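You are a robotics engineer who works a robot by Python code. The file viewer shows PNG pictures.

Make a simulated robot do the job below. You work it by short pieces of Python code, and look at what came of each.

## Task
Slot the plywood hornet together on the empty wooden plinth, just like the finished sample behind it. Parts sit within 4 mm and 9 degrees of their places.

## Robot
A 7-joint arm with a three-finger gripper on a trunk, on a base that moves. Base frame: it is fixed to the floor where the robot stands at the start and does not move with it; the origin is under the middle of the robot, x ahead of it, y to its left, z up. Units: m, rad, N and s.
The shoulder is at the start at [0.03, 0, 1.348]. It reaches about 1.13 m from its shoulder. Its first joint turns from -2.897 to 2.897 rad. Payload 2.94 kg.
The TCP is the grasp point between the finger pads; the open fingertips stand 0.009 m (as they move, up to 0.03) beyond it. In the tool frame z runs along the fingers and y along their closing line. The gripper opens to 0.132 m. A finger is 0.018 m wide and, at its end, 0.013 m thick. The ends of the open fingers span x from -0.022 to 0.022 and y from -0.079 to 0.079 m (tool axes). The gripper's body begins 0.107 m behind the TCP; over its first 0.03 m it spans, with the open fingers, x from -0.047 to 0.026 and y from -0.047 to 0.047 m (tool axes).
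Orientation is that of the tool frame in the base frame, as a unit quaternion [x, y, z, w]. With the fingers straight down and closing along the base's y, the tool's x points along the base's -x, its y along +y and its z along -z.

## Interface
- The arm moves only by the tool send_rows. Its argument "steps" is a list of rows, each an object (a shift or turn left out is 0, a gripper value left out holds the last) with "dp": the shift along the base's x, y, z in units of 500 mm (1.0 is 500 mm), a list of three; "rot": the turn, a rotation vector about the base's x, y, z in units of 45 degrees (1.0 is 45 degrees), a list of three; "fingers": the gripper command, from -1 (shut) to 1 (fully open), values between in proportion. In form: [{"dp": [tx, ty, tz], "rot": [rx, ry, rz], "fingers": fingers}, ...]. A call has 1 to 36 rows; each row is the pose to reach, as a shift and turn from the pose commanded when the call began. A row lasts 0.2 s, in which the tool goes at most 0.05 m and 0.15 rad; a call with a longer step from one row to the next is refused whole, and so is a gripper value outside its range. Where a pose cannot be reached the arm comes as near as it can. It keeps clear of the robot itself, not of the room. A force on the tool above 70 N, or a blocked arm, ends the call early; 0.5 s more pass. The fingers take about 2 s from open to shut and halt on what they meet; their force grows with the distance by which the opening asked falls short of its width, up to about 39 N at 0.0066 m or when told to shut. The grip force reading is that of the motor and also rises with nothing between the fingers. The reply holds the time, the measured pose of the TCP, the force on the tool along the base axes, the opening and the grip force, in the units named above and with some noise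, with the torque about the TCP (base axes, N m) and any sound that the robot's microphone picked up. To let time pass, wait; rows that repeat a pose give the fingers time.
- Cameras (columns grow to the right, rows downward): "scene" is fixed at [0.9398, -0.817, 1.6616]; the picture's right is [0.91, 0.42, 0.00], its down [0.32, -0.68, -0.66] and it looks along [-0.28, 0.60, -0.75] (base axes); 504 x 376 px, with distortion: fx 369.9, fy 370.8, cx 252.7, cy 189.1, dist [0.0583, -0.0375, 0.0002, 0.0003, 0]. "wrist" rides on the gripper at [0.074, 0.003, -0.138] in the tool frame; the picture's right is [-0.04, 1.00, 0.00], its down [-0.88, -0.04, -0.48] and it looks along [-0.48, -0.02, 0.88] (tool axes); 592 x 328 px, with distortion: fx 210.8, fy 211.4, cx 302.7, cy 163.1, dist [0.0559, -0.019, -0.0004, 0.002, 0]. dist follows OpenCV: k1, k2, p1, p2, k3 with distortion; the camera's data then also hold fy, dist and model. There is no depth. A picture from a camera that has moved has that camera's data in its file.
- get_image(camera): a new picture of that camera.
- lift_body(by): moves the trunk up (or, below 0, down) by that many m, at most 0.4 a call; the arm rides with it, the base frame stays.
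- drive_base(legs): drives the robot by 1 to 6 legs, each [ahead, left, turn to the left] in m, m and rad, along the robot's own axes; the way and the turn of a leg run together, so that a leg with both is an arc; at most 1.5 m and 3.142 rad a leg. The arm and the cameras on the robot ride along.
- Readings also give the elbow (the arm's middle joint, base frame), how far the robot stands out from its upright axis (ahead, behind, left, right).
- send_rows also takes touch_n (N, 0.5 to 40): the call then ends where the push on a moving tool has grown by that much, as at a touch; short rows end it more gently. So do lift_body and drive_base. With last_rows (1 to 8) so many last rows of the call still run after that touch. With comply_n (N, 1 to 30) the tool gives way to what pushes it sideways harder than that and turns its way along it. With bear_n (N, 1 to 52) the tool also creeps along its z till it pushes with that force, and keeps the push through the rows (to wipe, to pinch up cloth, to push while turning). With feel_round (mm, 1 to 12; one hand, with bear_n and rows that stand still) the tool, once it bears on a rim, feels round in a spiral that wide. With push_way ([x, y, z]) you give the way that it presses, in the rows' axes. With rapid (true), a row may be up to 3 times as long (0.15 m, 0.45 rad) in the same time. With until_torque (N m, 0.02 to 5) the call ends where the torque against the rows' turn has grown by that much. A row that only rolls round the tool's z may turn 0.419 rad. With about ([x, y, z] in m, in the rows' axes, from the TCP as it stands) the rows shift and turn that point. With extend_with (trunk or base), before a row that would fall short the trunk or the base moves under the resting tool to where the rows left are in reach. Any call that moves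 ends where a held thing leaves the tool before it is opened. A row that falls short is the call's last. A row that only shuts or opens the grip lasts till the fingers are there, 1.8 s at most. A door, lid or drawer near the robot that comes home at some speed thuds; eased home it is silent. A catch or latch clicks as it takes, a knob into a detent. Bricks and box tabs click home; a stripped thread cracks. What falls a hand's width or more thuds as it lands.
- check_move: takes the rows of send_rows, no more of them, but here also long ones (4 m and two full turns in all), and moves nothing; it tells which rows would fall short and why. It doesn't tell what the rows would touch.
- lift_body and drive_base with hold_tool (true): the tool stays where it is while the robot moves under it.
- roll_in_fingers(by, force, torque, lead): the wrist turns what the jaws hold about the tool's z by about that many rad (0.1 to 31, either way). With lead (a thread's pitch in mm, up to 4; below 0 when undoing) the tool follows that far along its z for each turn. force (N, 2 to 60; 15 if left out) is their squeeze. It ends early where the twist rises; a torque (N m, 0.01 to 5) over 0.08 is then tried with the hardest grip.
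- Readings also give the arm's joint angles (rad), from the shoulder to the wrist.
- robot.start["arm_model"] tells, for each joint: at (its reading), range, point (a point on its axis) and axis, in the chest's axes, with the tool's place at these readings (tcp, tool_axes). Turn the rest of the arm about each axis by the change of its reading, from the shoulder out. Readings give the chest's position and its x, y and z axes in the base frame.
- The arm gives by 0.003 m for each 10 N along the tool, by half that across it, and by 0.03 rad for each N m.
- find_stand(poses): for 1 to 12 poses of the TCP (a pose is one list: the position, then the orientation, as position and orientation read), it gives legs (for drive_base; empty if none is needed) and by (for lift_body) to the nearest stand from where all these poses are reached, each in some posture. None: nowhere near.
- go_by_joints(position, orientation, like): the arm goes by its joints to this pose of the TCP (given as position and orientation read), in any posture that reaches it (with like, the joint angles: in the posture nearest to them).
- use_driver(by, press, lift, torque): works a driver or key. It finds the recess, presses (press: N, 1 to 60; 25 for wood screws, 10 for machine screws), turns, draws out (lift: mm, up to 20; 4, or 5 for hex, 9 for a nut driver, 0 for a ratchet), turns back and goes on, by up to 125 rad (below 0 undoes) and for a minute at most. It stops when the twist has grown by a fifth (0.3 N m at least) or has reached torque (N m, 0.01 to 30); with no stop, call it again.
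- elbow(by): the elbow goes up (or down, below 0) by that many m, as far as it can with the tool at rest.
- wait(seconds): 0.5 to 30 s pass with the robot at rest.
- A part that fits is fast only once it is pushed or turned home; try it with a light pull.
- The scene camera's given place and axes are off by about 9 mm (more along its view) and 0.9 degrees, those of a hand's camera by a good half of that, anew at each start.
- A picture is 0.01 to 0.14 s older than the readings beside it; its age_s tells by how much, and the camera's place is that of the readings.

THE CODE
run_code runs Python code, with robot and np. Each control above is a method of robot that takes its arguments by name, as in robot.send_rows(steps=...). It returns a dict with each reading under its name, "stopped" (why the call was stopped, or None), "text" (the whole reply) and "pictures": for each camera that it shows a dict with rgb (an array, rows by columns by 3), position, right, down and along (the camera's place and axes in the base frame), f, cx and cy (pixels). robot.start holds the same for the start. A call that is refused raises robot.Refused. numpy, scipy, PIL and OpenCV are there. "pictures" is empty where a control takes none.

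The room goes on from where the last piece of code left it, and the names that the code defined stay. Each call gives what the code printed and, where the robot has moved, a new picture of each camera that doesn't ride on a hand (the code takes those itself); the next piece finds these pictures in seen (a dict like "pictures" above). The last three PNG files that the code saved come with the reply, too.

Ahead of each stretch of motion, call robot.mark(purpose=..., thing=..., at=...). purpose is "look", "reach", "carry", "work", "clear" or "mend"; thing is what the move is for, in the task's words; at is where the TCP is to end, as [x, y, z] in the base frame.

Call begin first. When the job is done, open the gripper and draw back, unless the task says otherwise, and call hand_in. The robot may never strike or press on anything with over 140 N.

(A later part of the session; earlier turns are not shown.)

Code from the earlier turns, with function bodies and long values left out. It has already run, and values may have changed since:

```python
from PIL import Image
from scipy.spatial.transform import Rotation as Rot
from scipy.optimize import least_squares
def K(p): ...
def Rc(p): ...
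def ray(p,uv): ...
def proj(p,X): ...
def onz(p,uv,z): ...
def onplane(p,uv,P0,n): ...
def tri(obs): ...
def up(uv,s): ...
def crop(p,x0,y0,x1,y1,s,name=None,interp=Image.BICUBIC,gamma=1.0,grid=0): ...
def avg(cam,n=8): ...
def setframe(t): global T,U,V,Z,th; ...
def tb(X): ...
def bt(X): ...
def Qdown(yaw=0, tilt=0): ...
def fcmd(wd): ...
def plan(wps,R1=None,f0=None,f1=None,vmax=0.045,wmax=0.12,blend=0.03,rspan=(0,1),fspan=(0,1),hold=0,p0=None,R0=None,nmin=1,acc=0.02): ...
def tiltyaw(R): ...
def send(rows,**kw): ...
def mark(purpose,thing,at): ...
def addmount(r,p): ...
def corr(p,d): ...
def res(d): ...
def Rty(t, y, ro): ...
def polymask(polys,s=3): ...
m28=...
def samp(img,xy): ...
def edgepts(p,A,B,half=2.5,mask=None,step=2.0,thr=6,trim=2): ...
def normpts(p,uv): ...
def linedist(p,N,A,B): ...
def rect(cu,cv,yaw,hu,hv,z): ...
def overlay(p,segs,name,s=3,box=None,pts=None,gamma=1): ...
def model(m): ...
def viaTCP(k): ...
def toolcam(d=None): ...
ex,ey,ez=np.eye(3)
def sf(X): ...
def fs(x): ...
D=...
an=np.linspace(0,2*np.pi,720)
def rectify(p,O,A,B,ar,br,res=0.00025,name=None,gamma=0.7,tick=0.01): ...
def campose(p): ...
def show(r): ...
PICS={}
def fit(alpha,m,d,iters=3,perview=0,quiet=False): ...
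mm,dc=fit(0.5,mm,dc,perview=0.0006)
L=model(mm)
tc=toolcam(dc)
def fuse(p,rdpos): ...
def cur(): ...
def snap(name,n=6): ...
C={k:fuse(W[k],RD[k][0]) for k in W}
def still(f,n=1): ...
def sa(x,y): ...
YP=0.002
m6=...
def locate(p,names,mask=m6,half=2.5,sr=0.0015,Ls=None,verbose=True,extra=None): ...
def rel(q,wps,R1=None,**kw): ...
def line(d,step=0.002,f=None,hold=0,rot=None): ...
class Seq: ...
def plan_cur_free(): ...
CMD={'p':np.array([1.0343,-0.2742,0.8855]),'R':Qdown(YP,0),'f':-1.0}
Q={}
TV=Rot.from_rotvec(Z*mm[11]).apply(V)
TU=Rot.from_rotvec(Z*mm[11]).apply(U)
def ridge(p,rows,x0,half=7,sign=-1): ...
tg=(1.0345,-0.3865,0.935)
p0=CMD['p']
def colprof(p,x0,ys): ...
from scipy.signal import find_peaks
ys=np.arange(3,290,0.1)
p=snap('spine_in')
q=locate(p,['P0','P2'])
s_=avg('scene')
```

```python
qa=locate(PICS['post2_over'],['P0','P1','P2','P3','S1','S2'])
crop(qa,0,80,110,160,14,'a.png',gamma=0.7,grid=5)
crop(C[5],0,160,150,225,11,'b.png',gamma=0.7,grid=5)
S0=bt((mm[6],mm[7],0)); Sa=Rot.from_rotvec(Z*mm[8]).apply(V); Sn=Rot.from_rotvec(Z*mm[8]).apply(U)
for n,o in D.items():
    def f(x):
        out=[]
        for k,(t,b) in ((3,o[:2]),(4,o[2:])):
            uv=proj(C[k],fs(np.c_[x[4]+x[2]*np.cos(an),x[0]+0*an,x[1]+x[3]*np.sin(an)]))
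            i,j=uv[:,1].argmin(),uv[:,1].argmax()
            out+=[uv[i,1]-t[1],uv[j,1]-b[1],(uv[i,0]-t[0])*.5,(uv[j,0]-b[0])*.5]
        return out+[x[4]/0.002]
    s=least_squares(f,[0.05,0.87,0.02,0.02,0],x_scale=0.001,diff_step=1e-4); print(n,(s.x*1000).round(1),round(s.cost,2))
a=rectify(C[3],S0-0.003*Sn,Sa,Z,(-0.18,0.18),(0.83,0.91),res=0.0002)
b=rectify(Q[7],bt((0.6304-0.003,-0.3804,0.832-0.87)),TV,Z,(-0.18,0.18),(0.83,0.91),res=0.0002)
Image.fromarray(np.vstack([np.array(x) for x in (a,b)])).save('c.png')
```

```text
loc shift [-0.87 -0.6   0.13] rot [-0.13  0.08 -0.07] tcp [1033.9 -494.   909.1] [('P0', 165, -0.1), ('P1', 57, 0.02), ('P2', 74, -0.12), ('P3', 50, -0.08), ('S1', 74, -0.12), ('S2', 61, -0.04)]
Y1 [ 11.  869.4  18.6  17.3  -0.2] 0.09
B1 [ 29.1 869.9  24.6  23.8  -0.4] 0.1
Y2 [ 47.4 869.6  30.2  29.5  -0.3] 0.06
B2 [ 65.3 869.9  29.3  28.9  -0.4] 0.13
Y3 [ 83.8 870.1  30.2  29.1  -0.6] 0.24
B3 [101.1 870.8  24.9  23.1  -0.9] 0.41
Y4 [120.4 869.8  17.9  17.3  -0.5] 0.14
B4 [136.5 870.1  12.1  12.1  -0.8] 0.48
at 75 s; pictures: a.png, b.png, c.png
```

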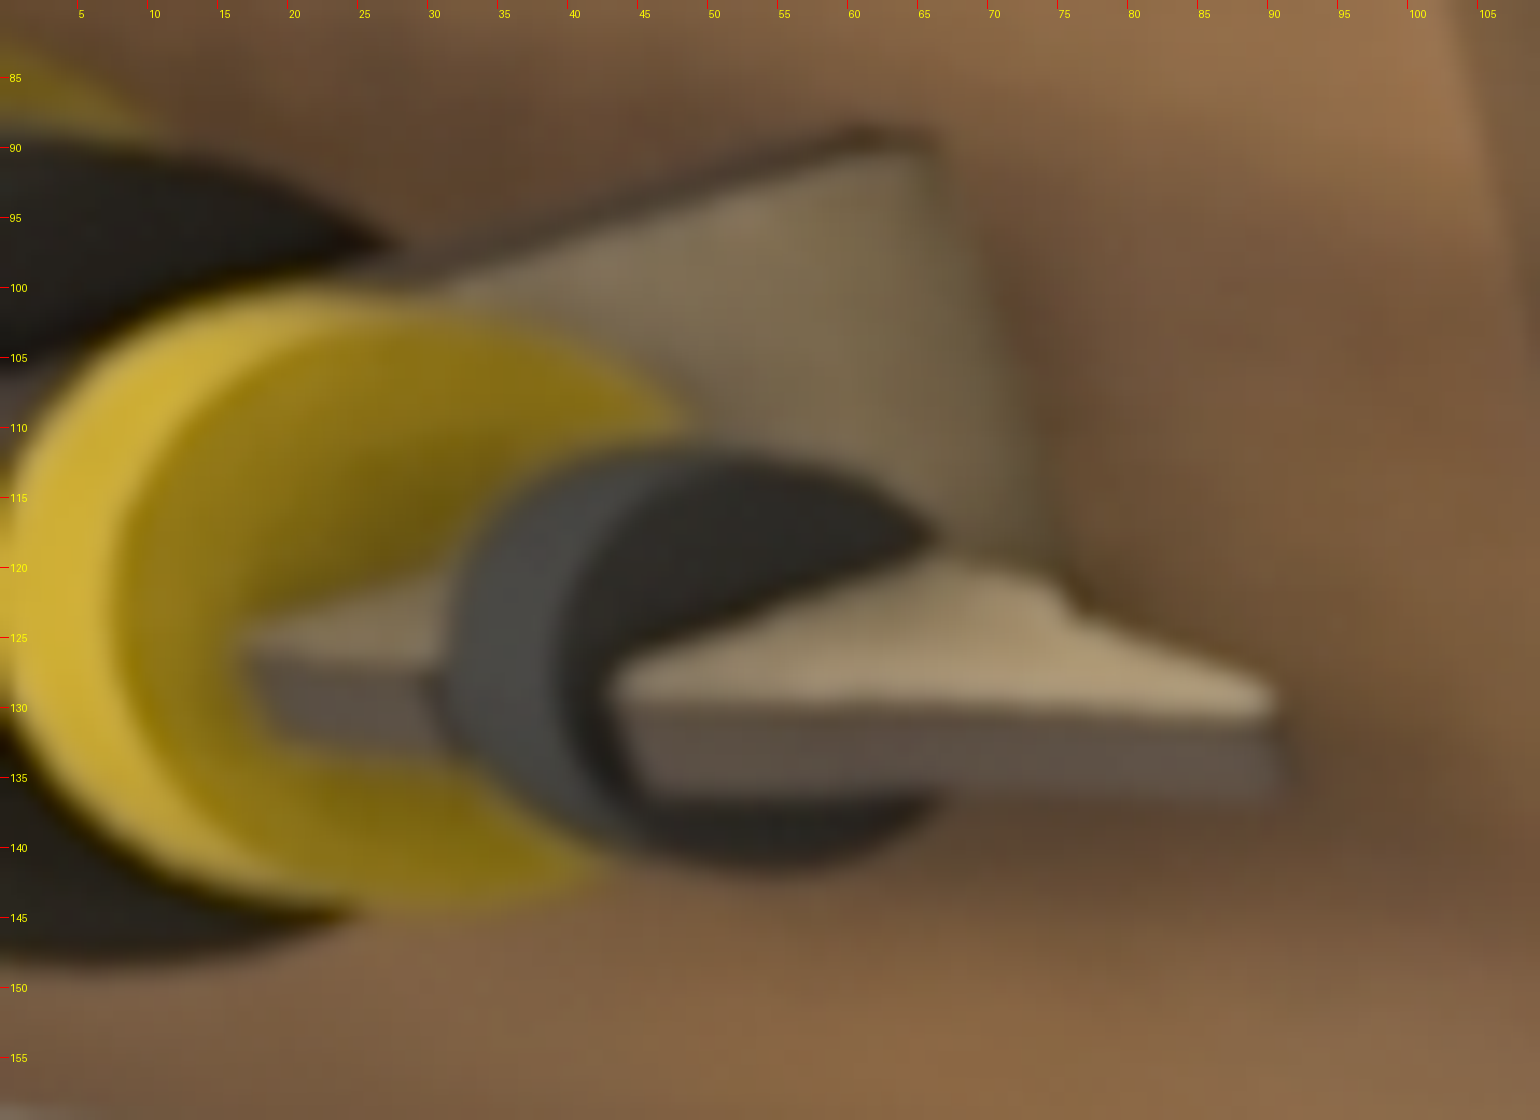

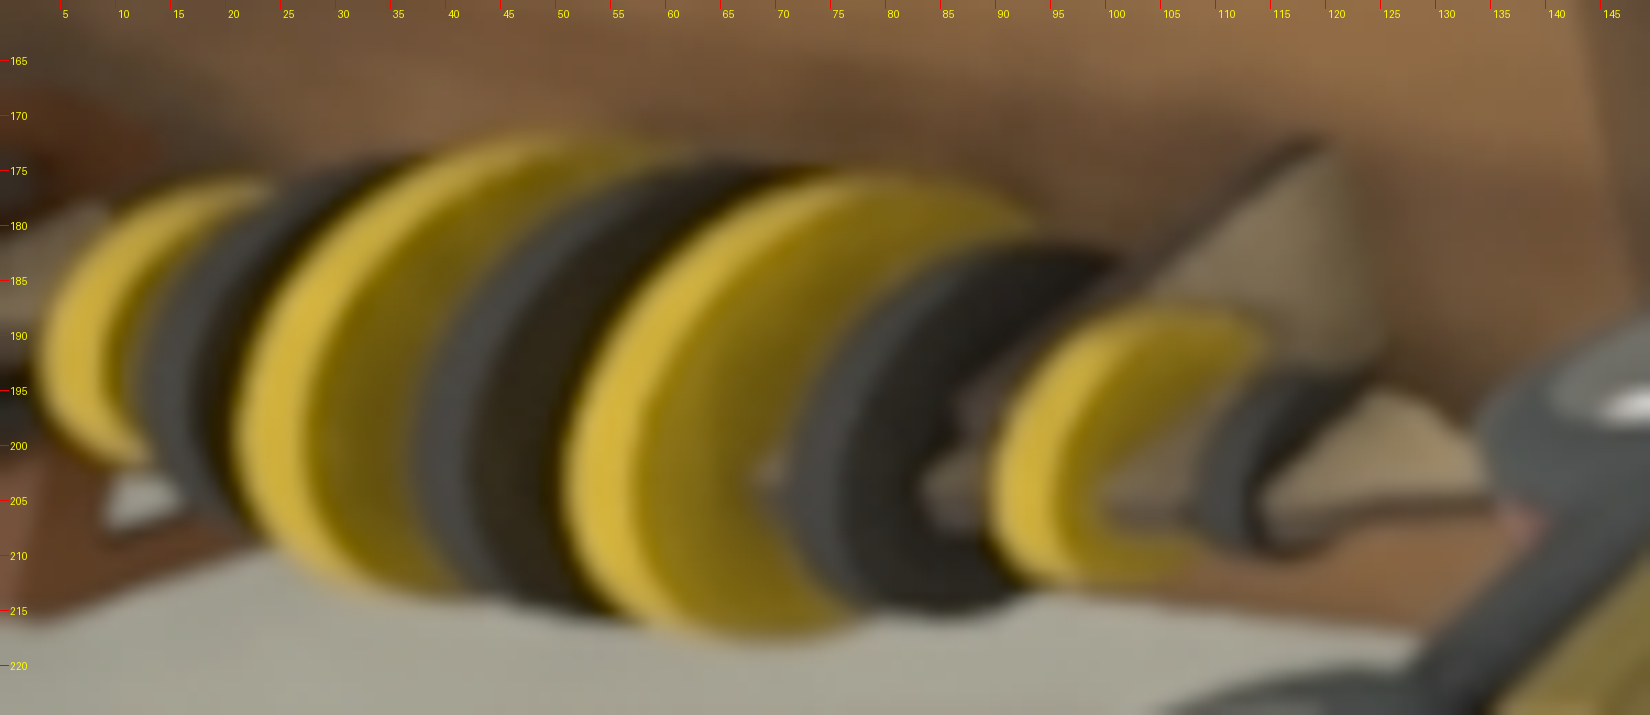

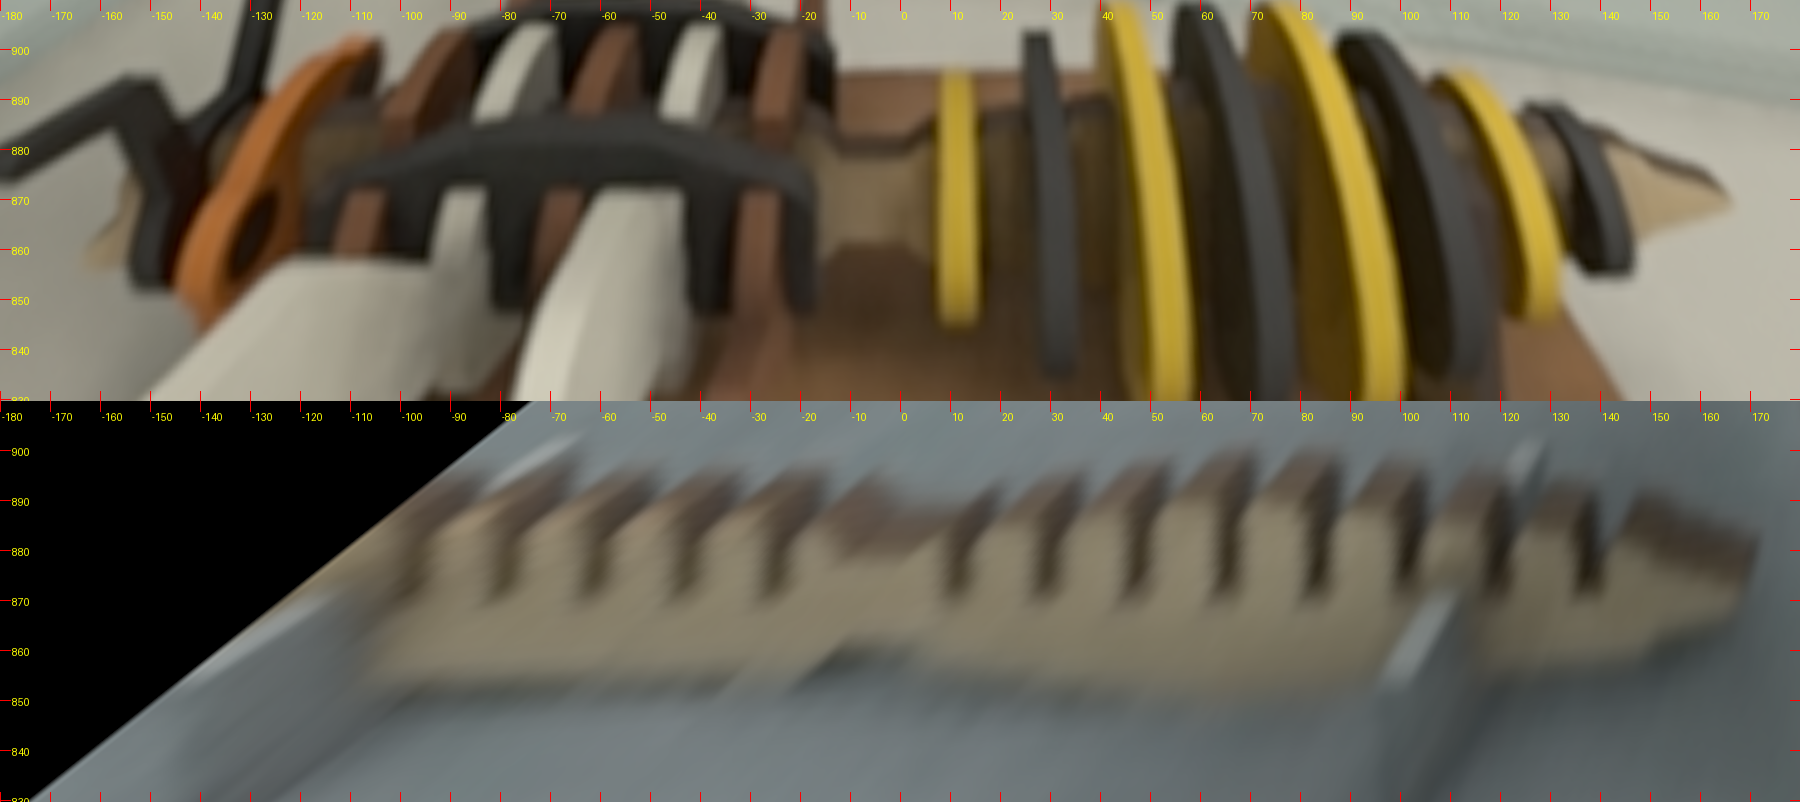

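```python
a=rectify(Q[5],S0+0.113*Sa,Sn,Z,(-0.04,0.04),(0.815,0.905),res=0.0001,tick=0.005)
b=rectify(qa,S0+0.1233*Sa,Sn,Z,(-0.04,0.04),(0.815,0.905),res=0.0001,tick=0.005)
Image.fromarray(np.hstack([np.array(x) for x in (a,b)])).save('a.png')
a=rectify(qa,bt((1.0345,-0.2744-0.003,0)),U,Z,(-0.04,0.04),(0.815,0.905),res=0.0001,tick=0.005,name='b.png')
p=PICS['spine_in']; q=locate(p,['P0','P2'])
pr=colprof(p,lambda y:294.3+y*0.049,ys); g=pr[10:]-pr[:-10]; yy=ys[5:-5]
pk=find_peaks(np.abs(g),height=12,distance=20)[0]; E=[(yy[i],g[i]) for i in pk if yy[i]>172]; print([(round(a,1),int(b)) for a,b in E])
for y,a in [(182.5,20.3),(202,38.3),(220.5,56.3),(235,74.3),(247,92.3),(258,110.3),(268,128.3),(280,167)]:
    X=onplane(tc,(294.3+y*0.049,y),[-0.0021-a/1000,0,0],ex)[0]; print(a,round(887.3-X[2]*1000,1))
print('sample tail tip',sf(onplane(qa,[(90.5,130.8),(90.5,128.3),(44,129.5),(17,126.3)],S0-0.003*Sn,Sn)), sf(onplane(qa,[(91.5,133.5),(44.5,133),(17.5,130)],S0+0.167*Sa,Sa)))
```

```text
loc shift [-1.5  -0.   -0.41] rot [0.   0.01 0.  ] tcp [1034.6 -385.   887.3] [('P0', 94, 0.02), ('P2', 106, -0.0)]
[(np.float64(177.6), 58), (np.float64(188.0), -68), (np.float64(197.3), 65), (np.float64(206.9), -64), (np.float64(216.0), 62), (np.float64(224.7), -60), (np.float64(232.0), 68), (np.float64(238.5), -68), (np.float64(244.0), 59), (np.float64(250.1), -68), (np.float64(255.2), 60), (np.float64(260.7), -68), (np.float64(265.3), 66), (np.float64(270.5), -69), (np.float64(274.5), 58), (np.float64(280.4), 168)]
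20.3 881.8
38.3 884.3
56.3 887.0
74.3 886.4
92.3 884.3
110.3 882.3
128.3 880.3
167 867.9
sample tail tip [[-0.003   0.1693  0.8708]
 [-0.003   0.1657  0.8663]
 [-0.003   0.1434  0.8812]
 [-0.003   0.1252  0.883 ]] [[ 0.0009  0.167   0.8682]
 [-0.0123  0.167   0.9022]
 [-0.0197  0.167   0.9163]]
at 75 s; pictures: a.png, b.png
```

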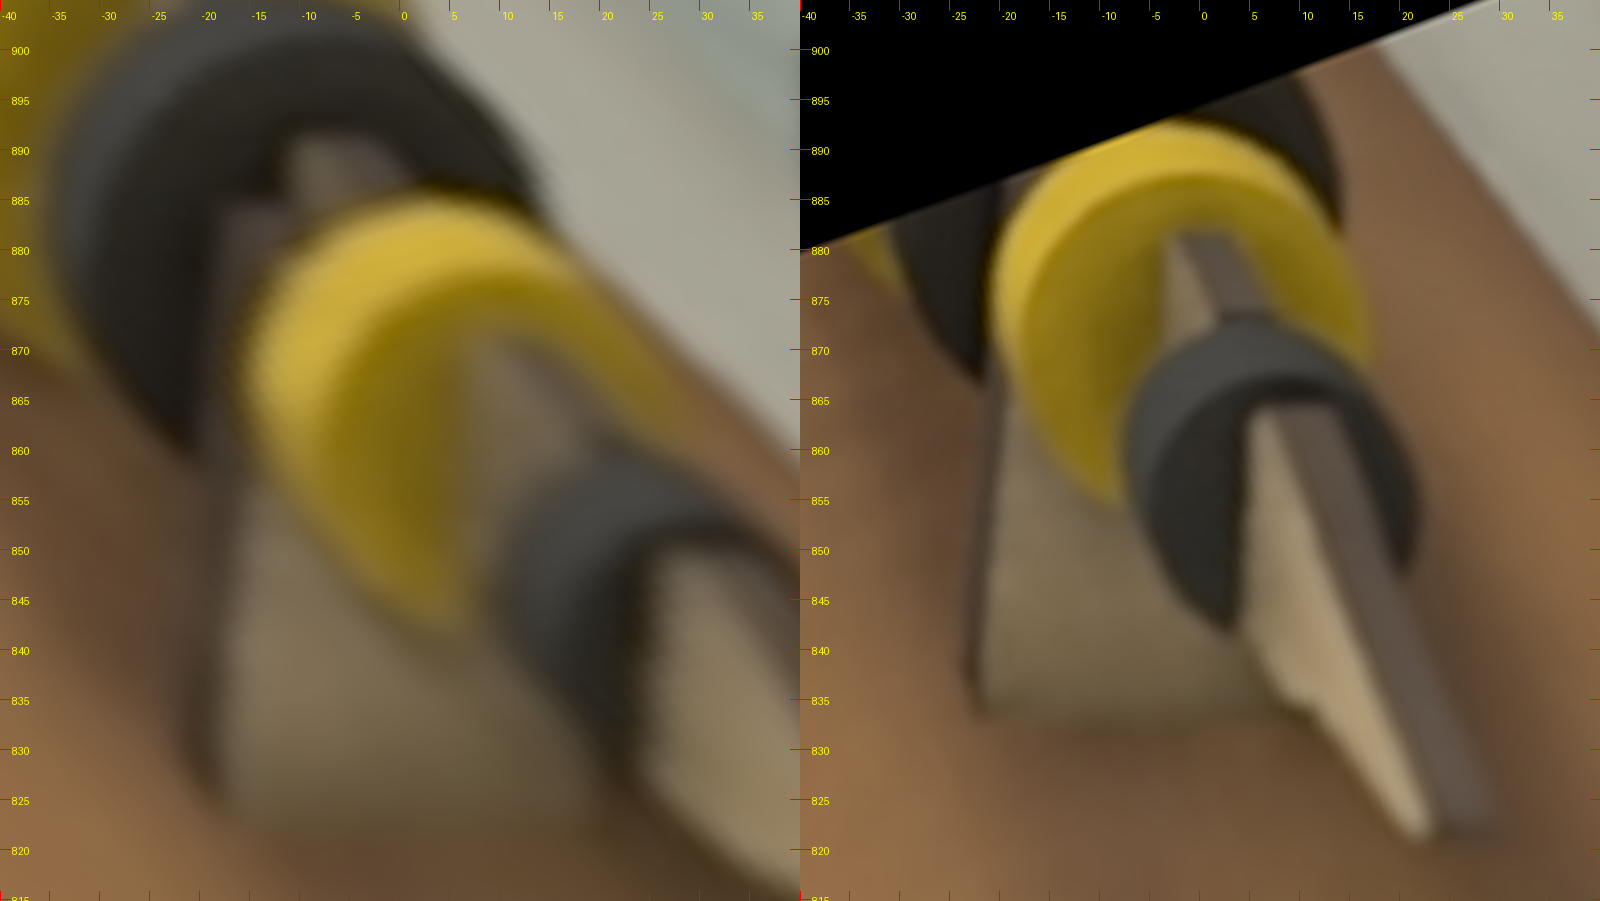

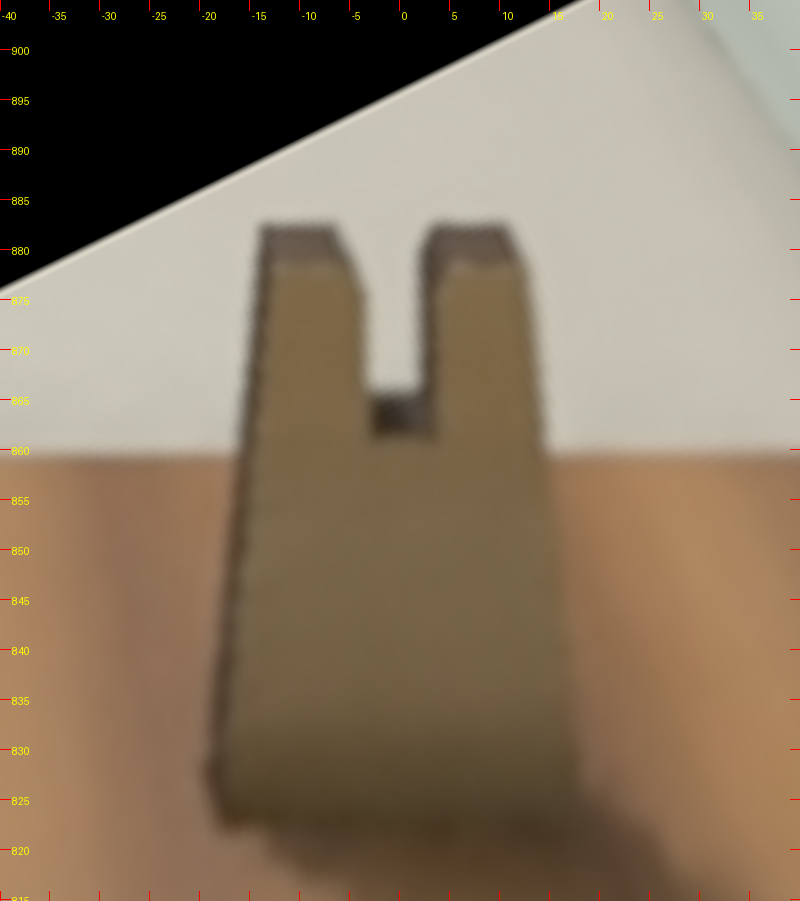

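```python
a=rectify(Q[6],Z*0.858,V,U,(-0.60,0.01),(0.70,0.87),res=0.00035,tick=0.02)
b=rectify(Q[8],Z*0.858,V,U,(-0.60,0.01),(0.70,0.87),res=0.00035,tick=0.02)
Image.fromarray(np.vstack([np.array(x) for x in (a,b)])).save('a.png')
crop(Q[9],0,170,300,328,6,'b.png',gamma=0.7,grid=10)
crop(Q[10],0,0,250,328,4,'c.png',gamma=0.7,grid=10)
```

```text
at 75 s; pictures: a.png, b.png, c.png
```

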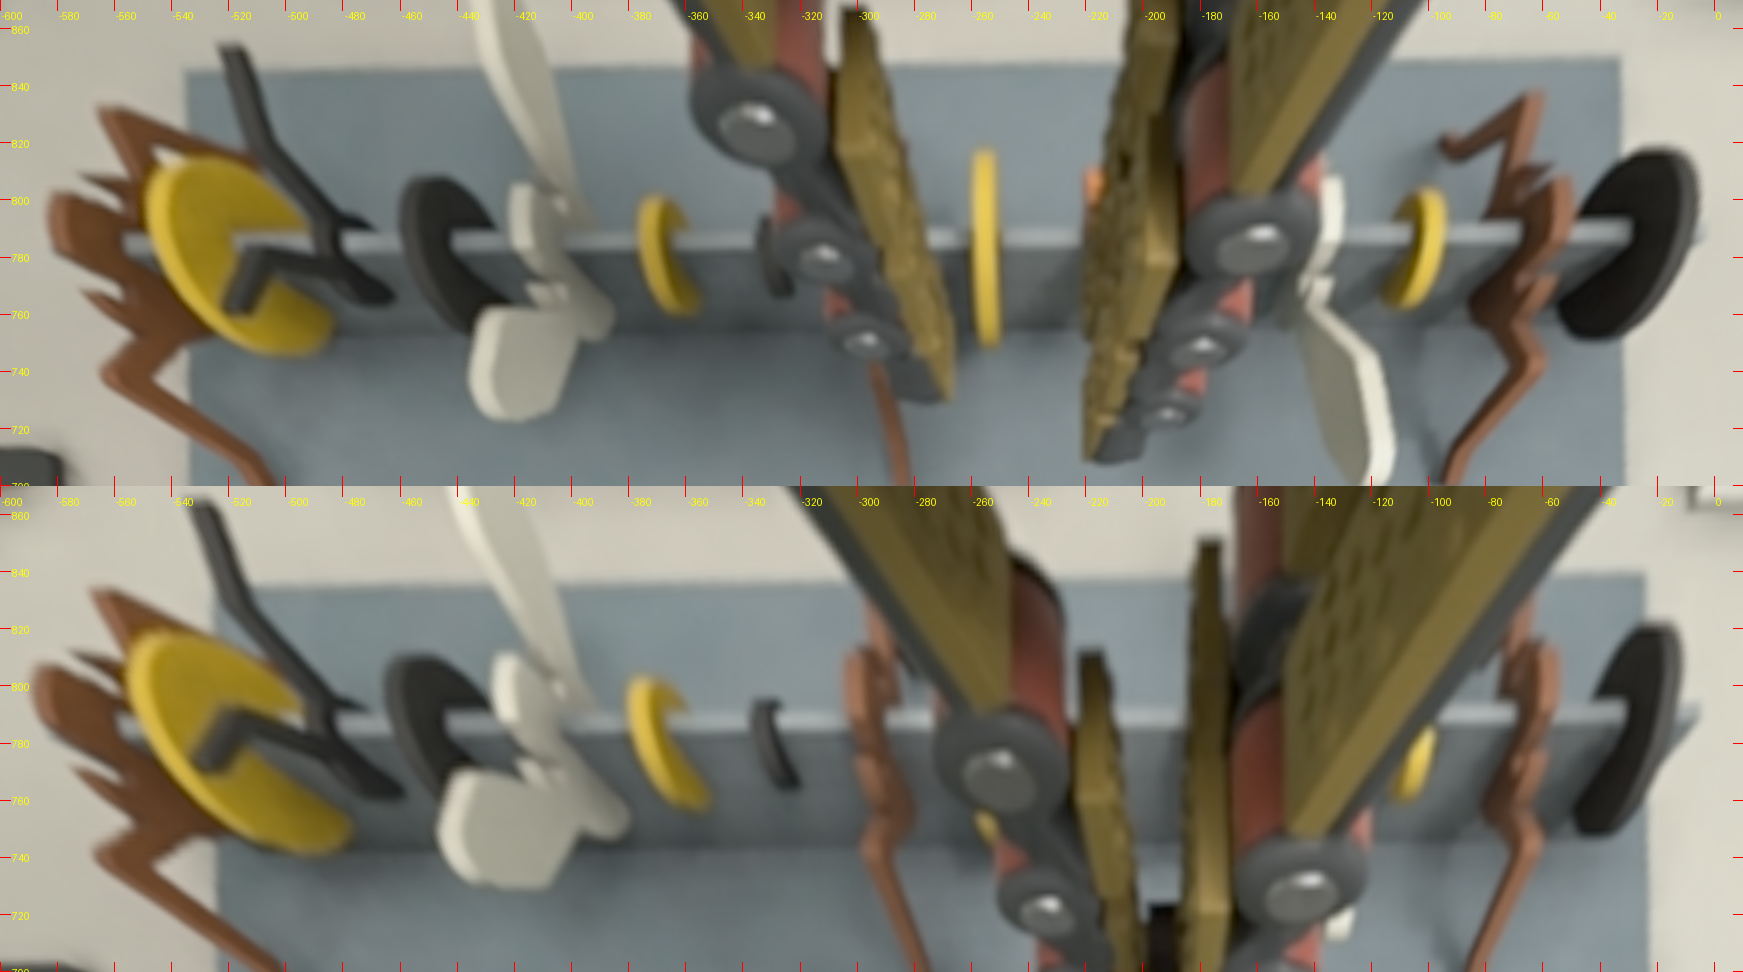

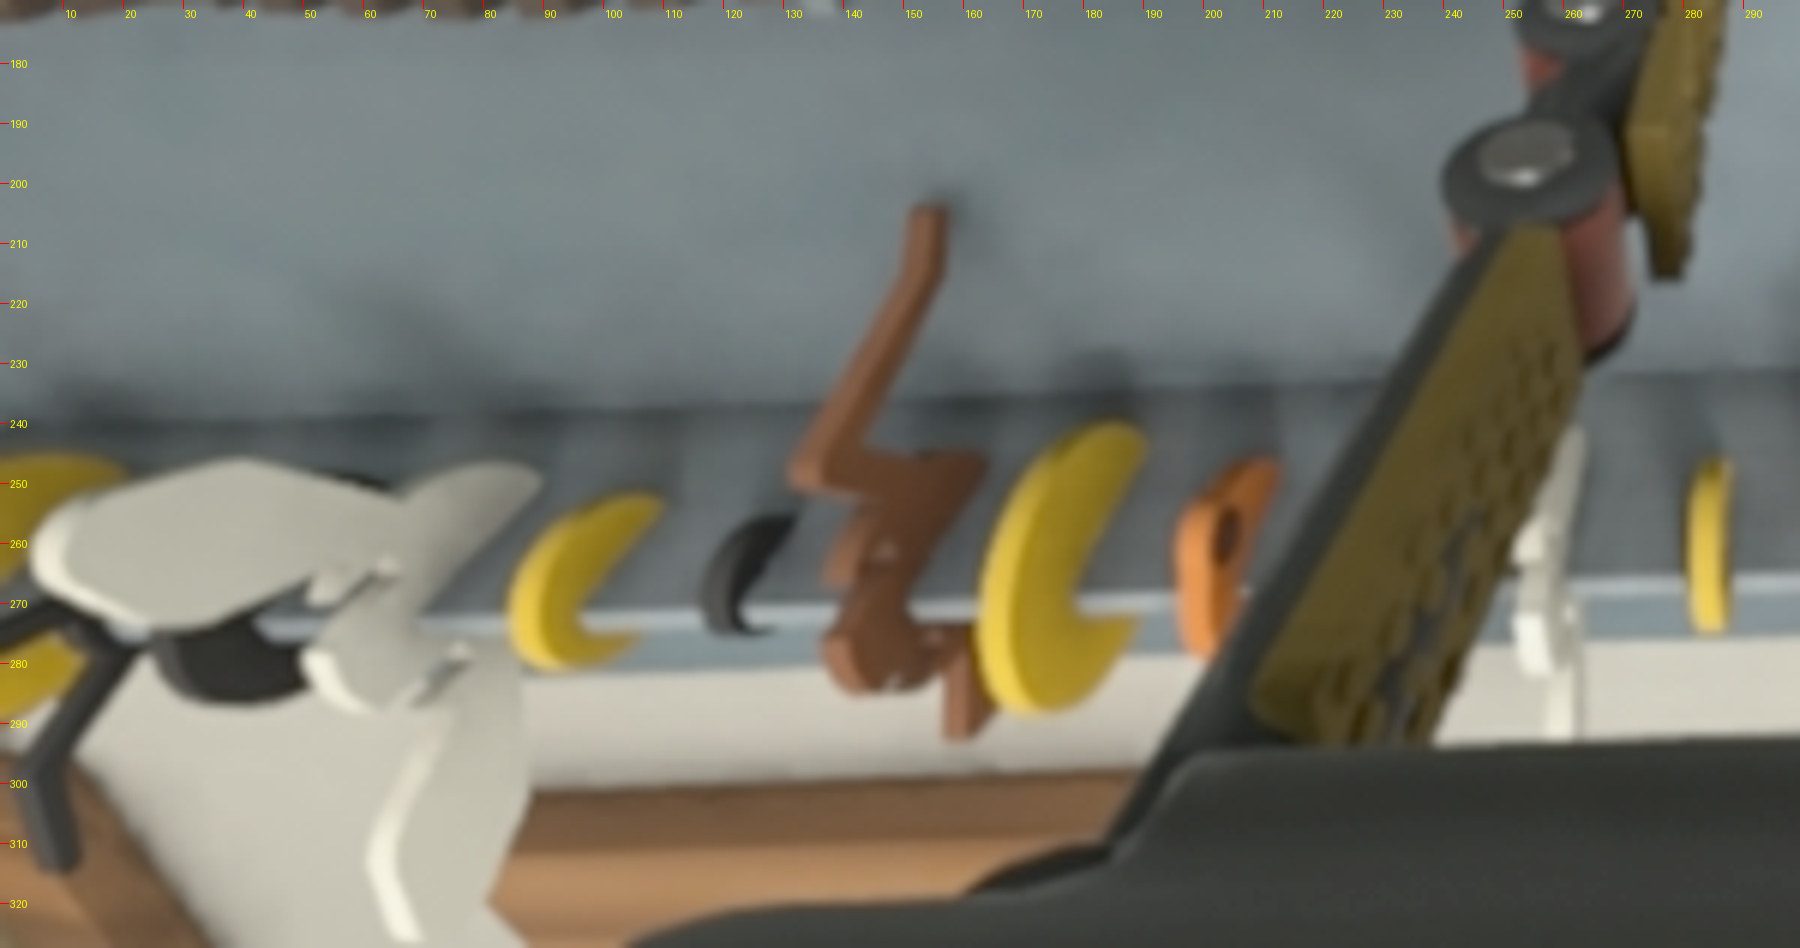

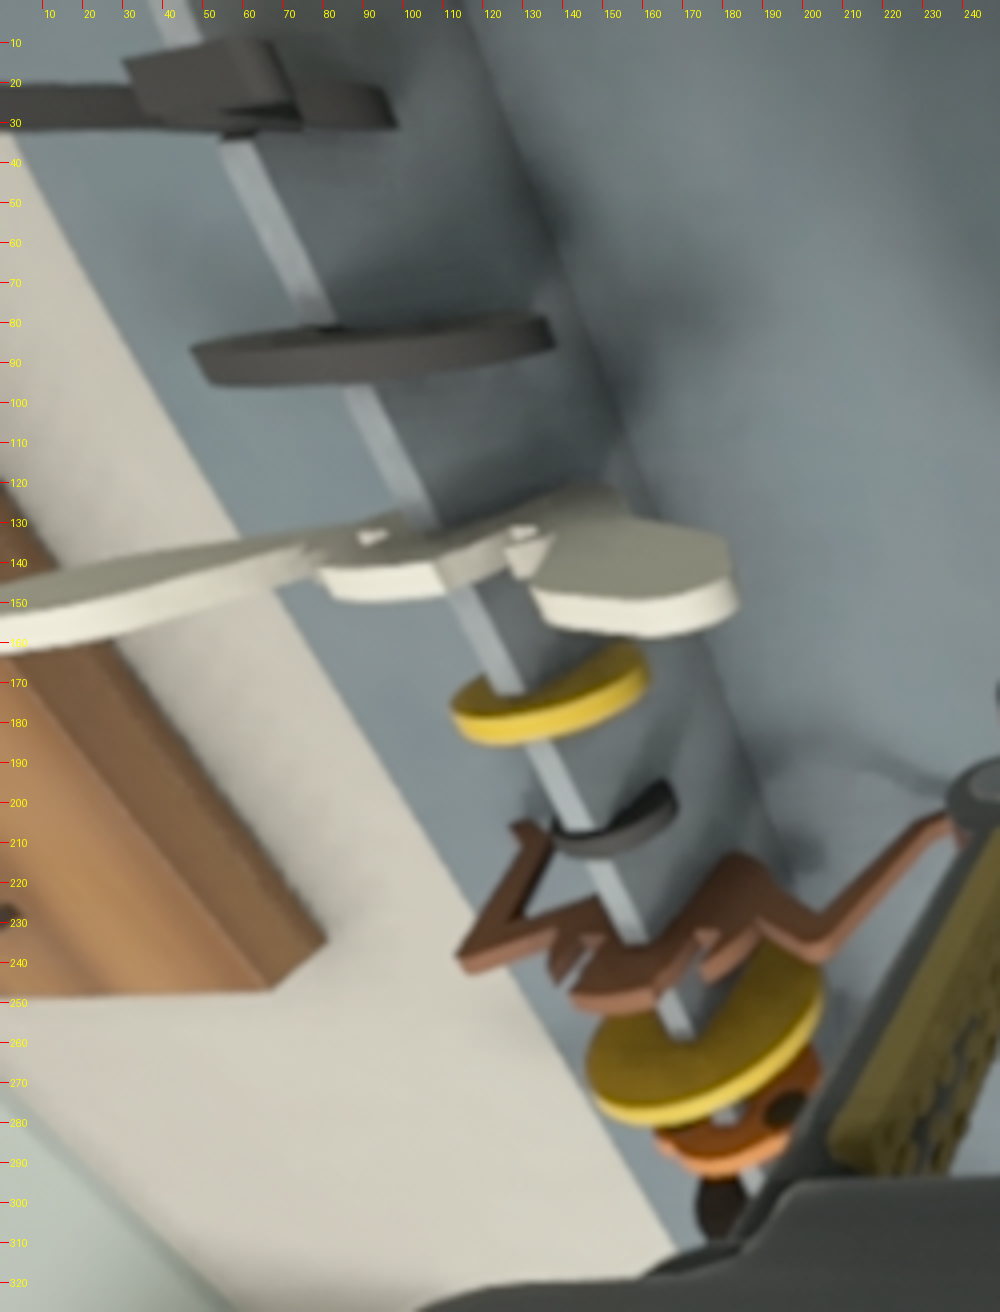

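```python
def rail(x):
    f=lambda du,v,z: bt((x[0]+du-x[1]*(v+0.29),v,z))
    return {'Rn':(f(-x[3],-0.56,x[2]),f(-x[3],-0.02,x[2])),'Rf':(f(x[3],-0.56,x[2]),f(x[3],-0.02,x[2])),'Rb':(f(-x[3],-0.56,mm[14]),f(-x[3],-0.02,mm[14]))}
RV=-0.5495+0.0369*np.arange(15)
xr=np.array([0.779,-0.0088,0.8715,0.003])
print(tb(tri([(Q[6],up((930,519),3)),(Q[10],(143,205))])[0]))
for k,uv in [(6,up((930,519),3)),(8,up((690,629),3)),(9,(130,271)),(10,(91,107)),(10,(139,195))]:
    print(k,[tb(onz(Q[k],uv,z))[0,0].round(4) for z in (0.86,0.865,0.87,0.875)])
```

```text
[ 0.8757 -0.2396  0.7454]
6 [np.float64(0.7857), np.float64(0.7827), np.float64(0.7797), np.float64(0.7767)]
8 [np.float64(0.7867), np.float64(0.7826), np.float64(0.7784), np.float64(0.7742)]
9 [np.float64(0.7872), np.float64(0.7805), np.float64(0.7737), np.float64(0.7669)]
10 [np.float64(0.7885), np.float64(0.7836), np.float64(0.7787), np.float64(0.7737)]
10 [np.float64(0.7872), np.float64(0.7823), np.float64(0.7774), np.float64(0.7726)]
at 75 s; pictures: none, as the robot has not moved
```

```python
xr=np.array([0.7837,-0.0088,0.863,0.003])
def railpts(q,xr,mask,vs):
    """centre of the bright rail top, between the pieces"""
    out=[]
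    for v in vs:
        c=bt((xr[0]-xr[1]*(v+0.29),v,xr[2])); 
        cc=(c-q['position'])@Rc(q)
        if cc[2]<0.05 or abs(cc[0])>1.35*cc[2] or abs(cc[1])>0.75*cc[2]: continue
        uv=proj(q,c)[0]
        if mask[int(round(np.clip(uv[1],0,327))),int(round(np.clip(uv[0],0,591)))]: continue
        t=proj(q,c+V*0.002)[0]-uv; t/=np.linalg.norm(t); n=np.array([-t[1],t[0]])
        wd=abs((proj(q,c+U*0.003)[0]-uv)@n); o=np.arange(-wd-3,wd+3,0.1)
        pr=samp(q['rgbf'],uv+o[:,None]*n); 
        if np.ptp(pr[len(o)//2])>22 or np.abs(np.diff(pr,axis=1)).max()>22: continue
        pr=pr.mean(1); g=pr[10:]-pr[:-10]; oo=o[5:-5]
        i,j=g.argmax(),g.argmin()
        if g[i]>3 and g[j]<-3 and abs((oo[j]-oo[i])-2*wd)<1.2: out.append(uv+n*(oo[i]+oo[j])/2)
    return np.array(out).reshape(-1,2)
vs=np.arange(-0.56,-0.02,0.002)
MKQ={6:m28,7:m28,8:m6,9:m28,10:m28}
for it in range(2):
    E=[(k,railpts(Q[k],xr,MKQ[k],vs)) for k in MKQ]; E=[(k,normpts(Q[k],uv)) for k,uv in E if len(uv)>2]
    ln=lambda x:(bt((x[0]-x[1]*(-0.27),-0.56,x[2])),bt((x[0]-x[1]*0.27,-0.02,x[2])))
    s=least_squares(lambda x:np.concatenate([linedist(Q[k],N,*ln(x)) for k,N in E]),xr[:3],loss='cauchy',f_scale=0.2,x_scale=0.001); xr[:3]=s.x
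    print(xr,[(k,len(N),np.median(linedist(Q[k],N,*ln(xr))).round(2)) for k,N in E])
def ur(v): return xr[0]-xr[1]*(v+0.29)
ims=[]
for i,k in [(0,8),(1,8),(2,8),(3,8),(4,9),(5,9),(6,9),(7,9),(8,9),(9,9),(7,10),(14,6)]:
    sgn=1 if tb(Q[k]['position'])[1]>RV[i] else -1
    ims.append(np.array(rectify(Q[k],bt((ur(RV[i]),RV[i]+sgn*0.003,0)),TU,Z,(-0.045,0.045),(0.82,0.91),res=0.0002)))
Image.fromarray(np.vstack([np.hstack(ims[j:j+4]) for j in (0,4,8)])).save('a.png')
```

```text
[ 0.7821 -0.0089  0.8657  0.003 ] [(6, 81, np.float64(-0.04)), (7, 86, np.float64(-0.08)), (8, 62, np.float64(-0.14)), (9, 76, np.float64(0.01)), (10, 60, np.float64(0.08))]
[ 0.7821 -0.0089  0.8657  0.003 ] [(6, 82, np.float64(-0.03)), (7, 83, np.float64(-0.09)), (8, 62, np.float64(-0.15)), (9, 64, np.float64(0.04)), (10, 60, np.float64(0.09))]
at 75 s; pictures: a.png
```

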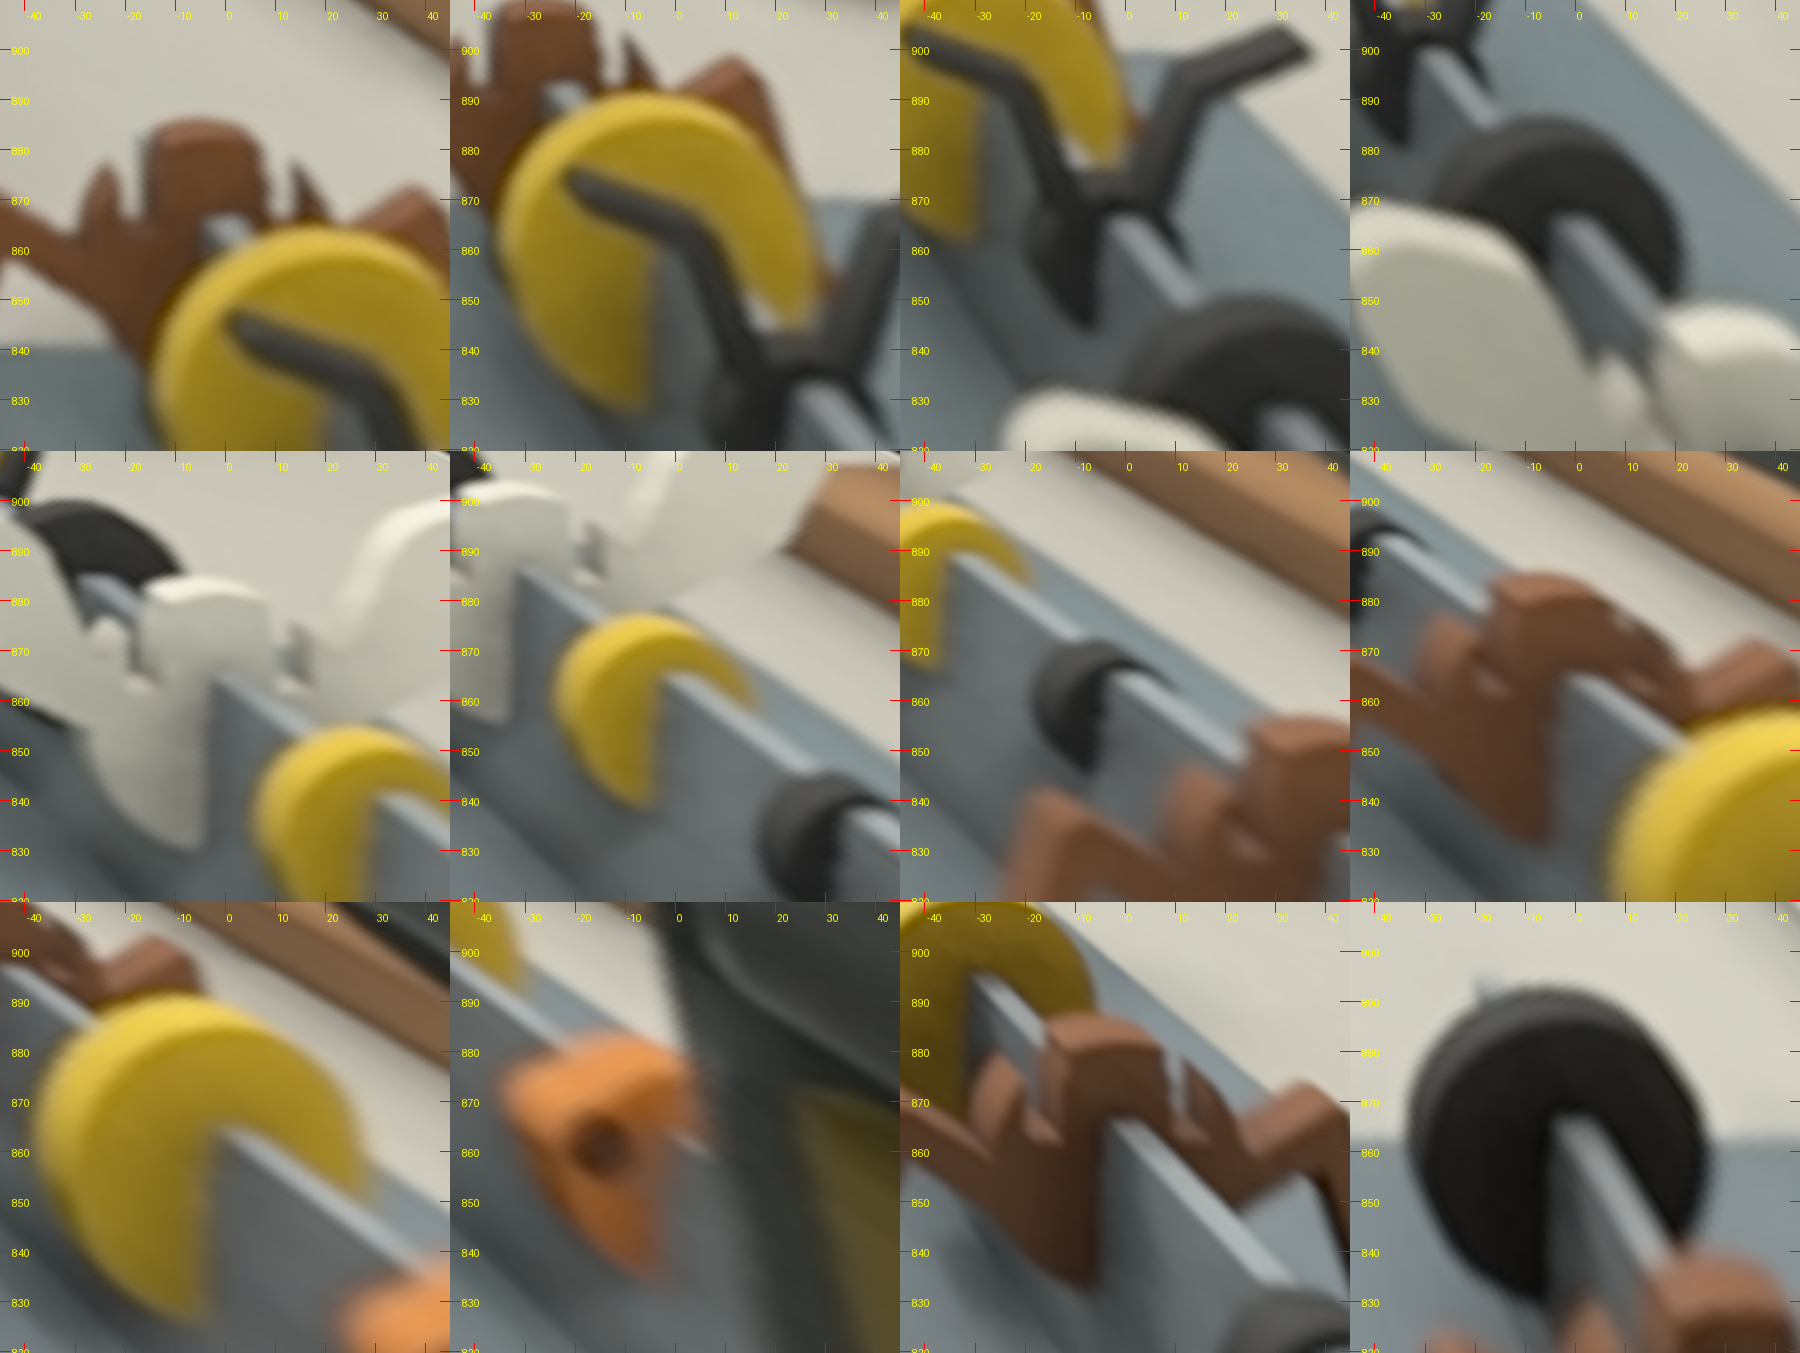

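```python
ims=[]
for k in (6,8,7,9,10):
    ims.append(np.array(rectify(Q[k],bt((xr[0],-0.29,xr[2])),TV,TU,(-0.28,0.28),(-0.02,0.02),res=0.0003,tick=0.01)))
Image.fromarray(np.vstack(ims)).save('a.png')
vv=np.arange(-0.565,-0.015,0.0002)
for k in (6,8,7,9,10):
    X=bt(np.c_[ur(vv),vv,vv*0+xr[2]]); cc=(X-Q[k]['position'])@Rc(Q[k]); ok=(cc[:,2]>0.05)&(np.abs(cc[:,0])<1.35*cc[:,2])&(np.abs(cc[:,1])<0.75*cc[:,2])
    pr=samp(Q[k]['rgbf'],proj(Q[k],X[ok])); v_=vv[ok]; g=np.linalg.norm(pr[6:]-pr[:-6],axis=1); v_=v_[3:-3]; cv_=tb(Q[k]['position'])[1]; out=[]
    for i in range(15):
        sg=1 if cv_>RV[i] else -1; m=np.abs(v_-(RV[i]+sg*0.003))<0.004
        if m.sum()>30 and g[m].max()>10: out.append((i,round(float((v_[m][g[m].argmax()]-sg*0.003-RV[i])*1000),1)))
    print(k,round(cv_,3),out)
```

```text
6 -0.241 [(0, -1.1), (1, -1.0), (2, -0.7), (3, -0.4), (5, -3.8), (7, 2.2), (8, -0.5), (9, -1.8), (10, -3.3), (11, 4.0), (12, 3.9), (13, -0.2), (14, 0.3)]
8 -0.186 [(0, -1.1), (2, -0.9), (3, -0.6), (5, -3.8), (6, 0.5), (7, 1.0), (9, 4.0), (10, -1.9), (12, 0.5), (13, -0.2), (14, 0.3)]
7 -0.137 [(0, 0.3), (1, -0.4), (2, -0.3), (3, -0.0), (5, 1.2), (6, 0.7), (7, 1.0), (9, 2.2), (10, 2.1), (11, 1.0), (12, 1.7), (13, -1.0)]
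9 -0.068 [(2, -0.9), (3, -0.8), (4, -3.3), (5, 0.4), (6, 0.1), (7, 0.8), (8, 1.5), (9, 3.8), (11, -2.2), (12, -0.1), (13, 3.0), (14, -0.5)]
10 -0.457 [(2, 2.5), (3, -1.2), (4, 3.9), (5, 4.0), (6, 0.1), (7, 0.2), (8, -3.9), (9, 1.0), (10, -2.9)]
at 75 s; pictures: a.png
```

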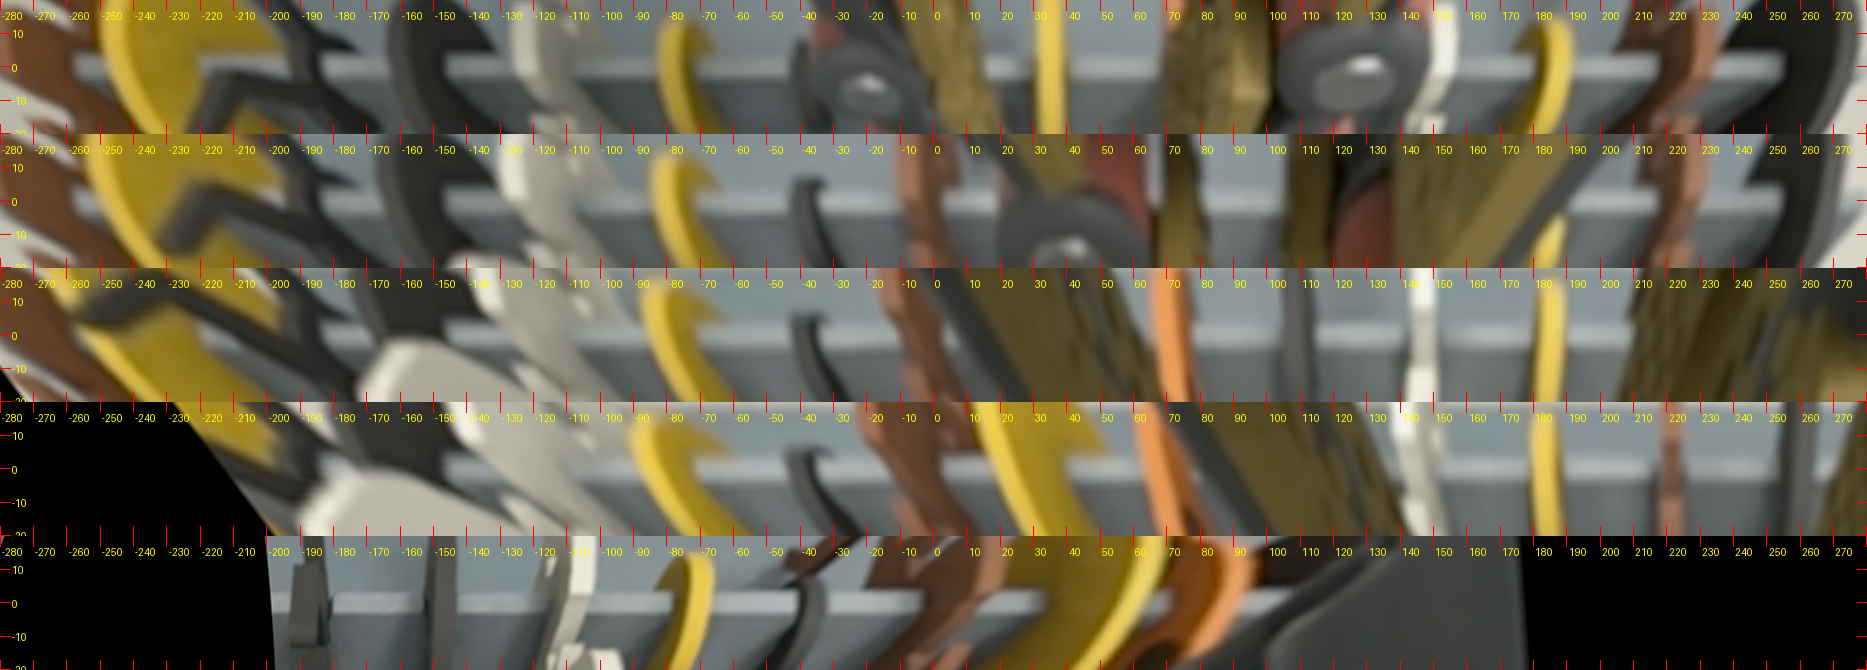

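```python
RV=-0.5502+0.037*np.arange(15); YR=-0.0089
CMD['p'][2]=0.8865
mark('clear','spine',(1.0339,-0.3857,0.93))
Seq().grip(0.018).go()
tg=(ur(RV[6]),RV[6]+0.0065,0.925)
mark('reach','tiny black tail disc',(tg[0],tg[1],0.88))
Seq().path([(1.0339,-0.3857,0.955),(0.80,-0.326,0.96),tg],Qdown(YR+np.pi/2,0),w=0.036,blend=[0.03,0.035],fspan=(0.15,0.9)).go()
Seq().path([(tg[0],tg[1],0.905)],acc=0.008).go()
p=snap('B4_pre'); crop(p,0,0,592,328,3,'a.png',gamma=0.8); crop(p,260,90,350,190,9,'b.png',gamma=0.7,grid=5)
```

```text
t 76.1 tcp [1036.  -385.8  887.9] rd-cam [-0.4  1.8  1.1] tyr [ 0.03 89.9  -0.03] F [-0.4  0.4  0.3] T [0.01 0.01 0.  ] w 0.0177 gf 0.0 stop None
    ['mean force: [-0.22, -0.12, 0.39]']
t 78.8 tcp [ 784.7 -322.3  927.7] rd-cam [-0.8  1.2  1.3] tyr [ 0.19 89.36 -0.19] F [-0.1  0.2  0.1] T [0.03 0.01 0.  ] w 0.0356 gf 0.1 stop None
t 79.8 tcp [ 784.1 -321.2  908. ] rd-cam [-0.2  1.9  0.9] tyr [ 0.09 89.39 -0.1 ] F [-0.4  0.3  0.4] T [-0.03 -0.    0.03] w 0.0353 gf 0.0 stop None
at 80 s; pictures: scene, a.png, b.png
```

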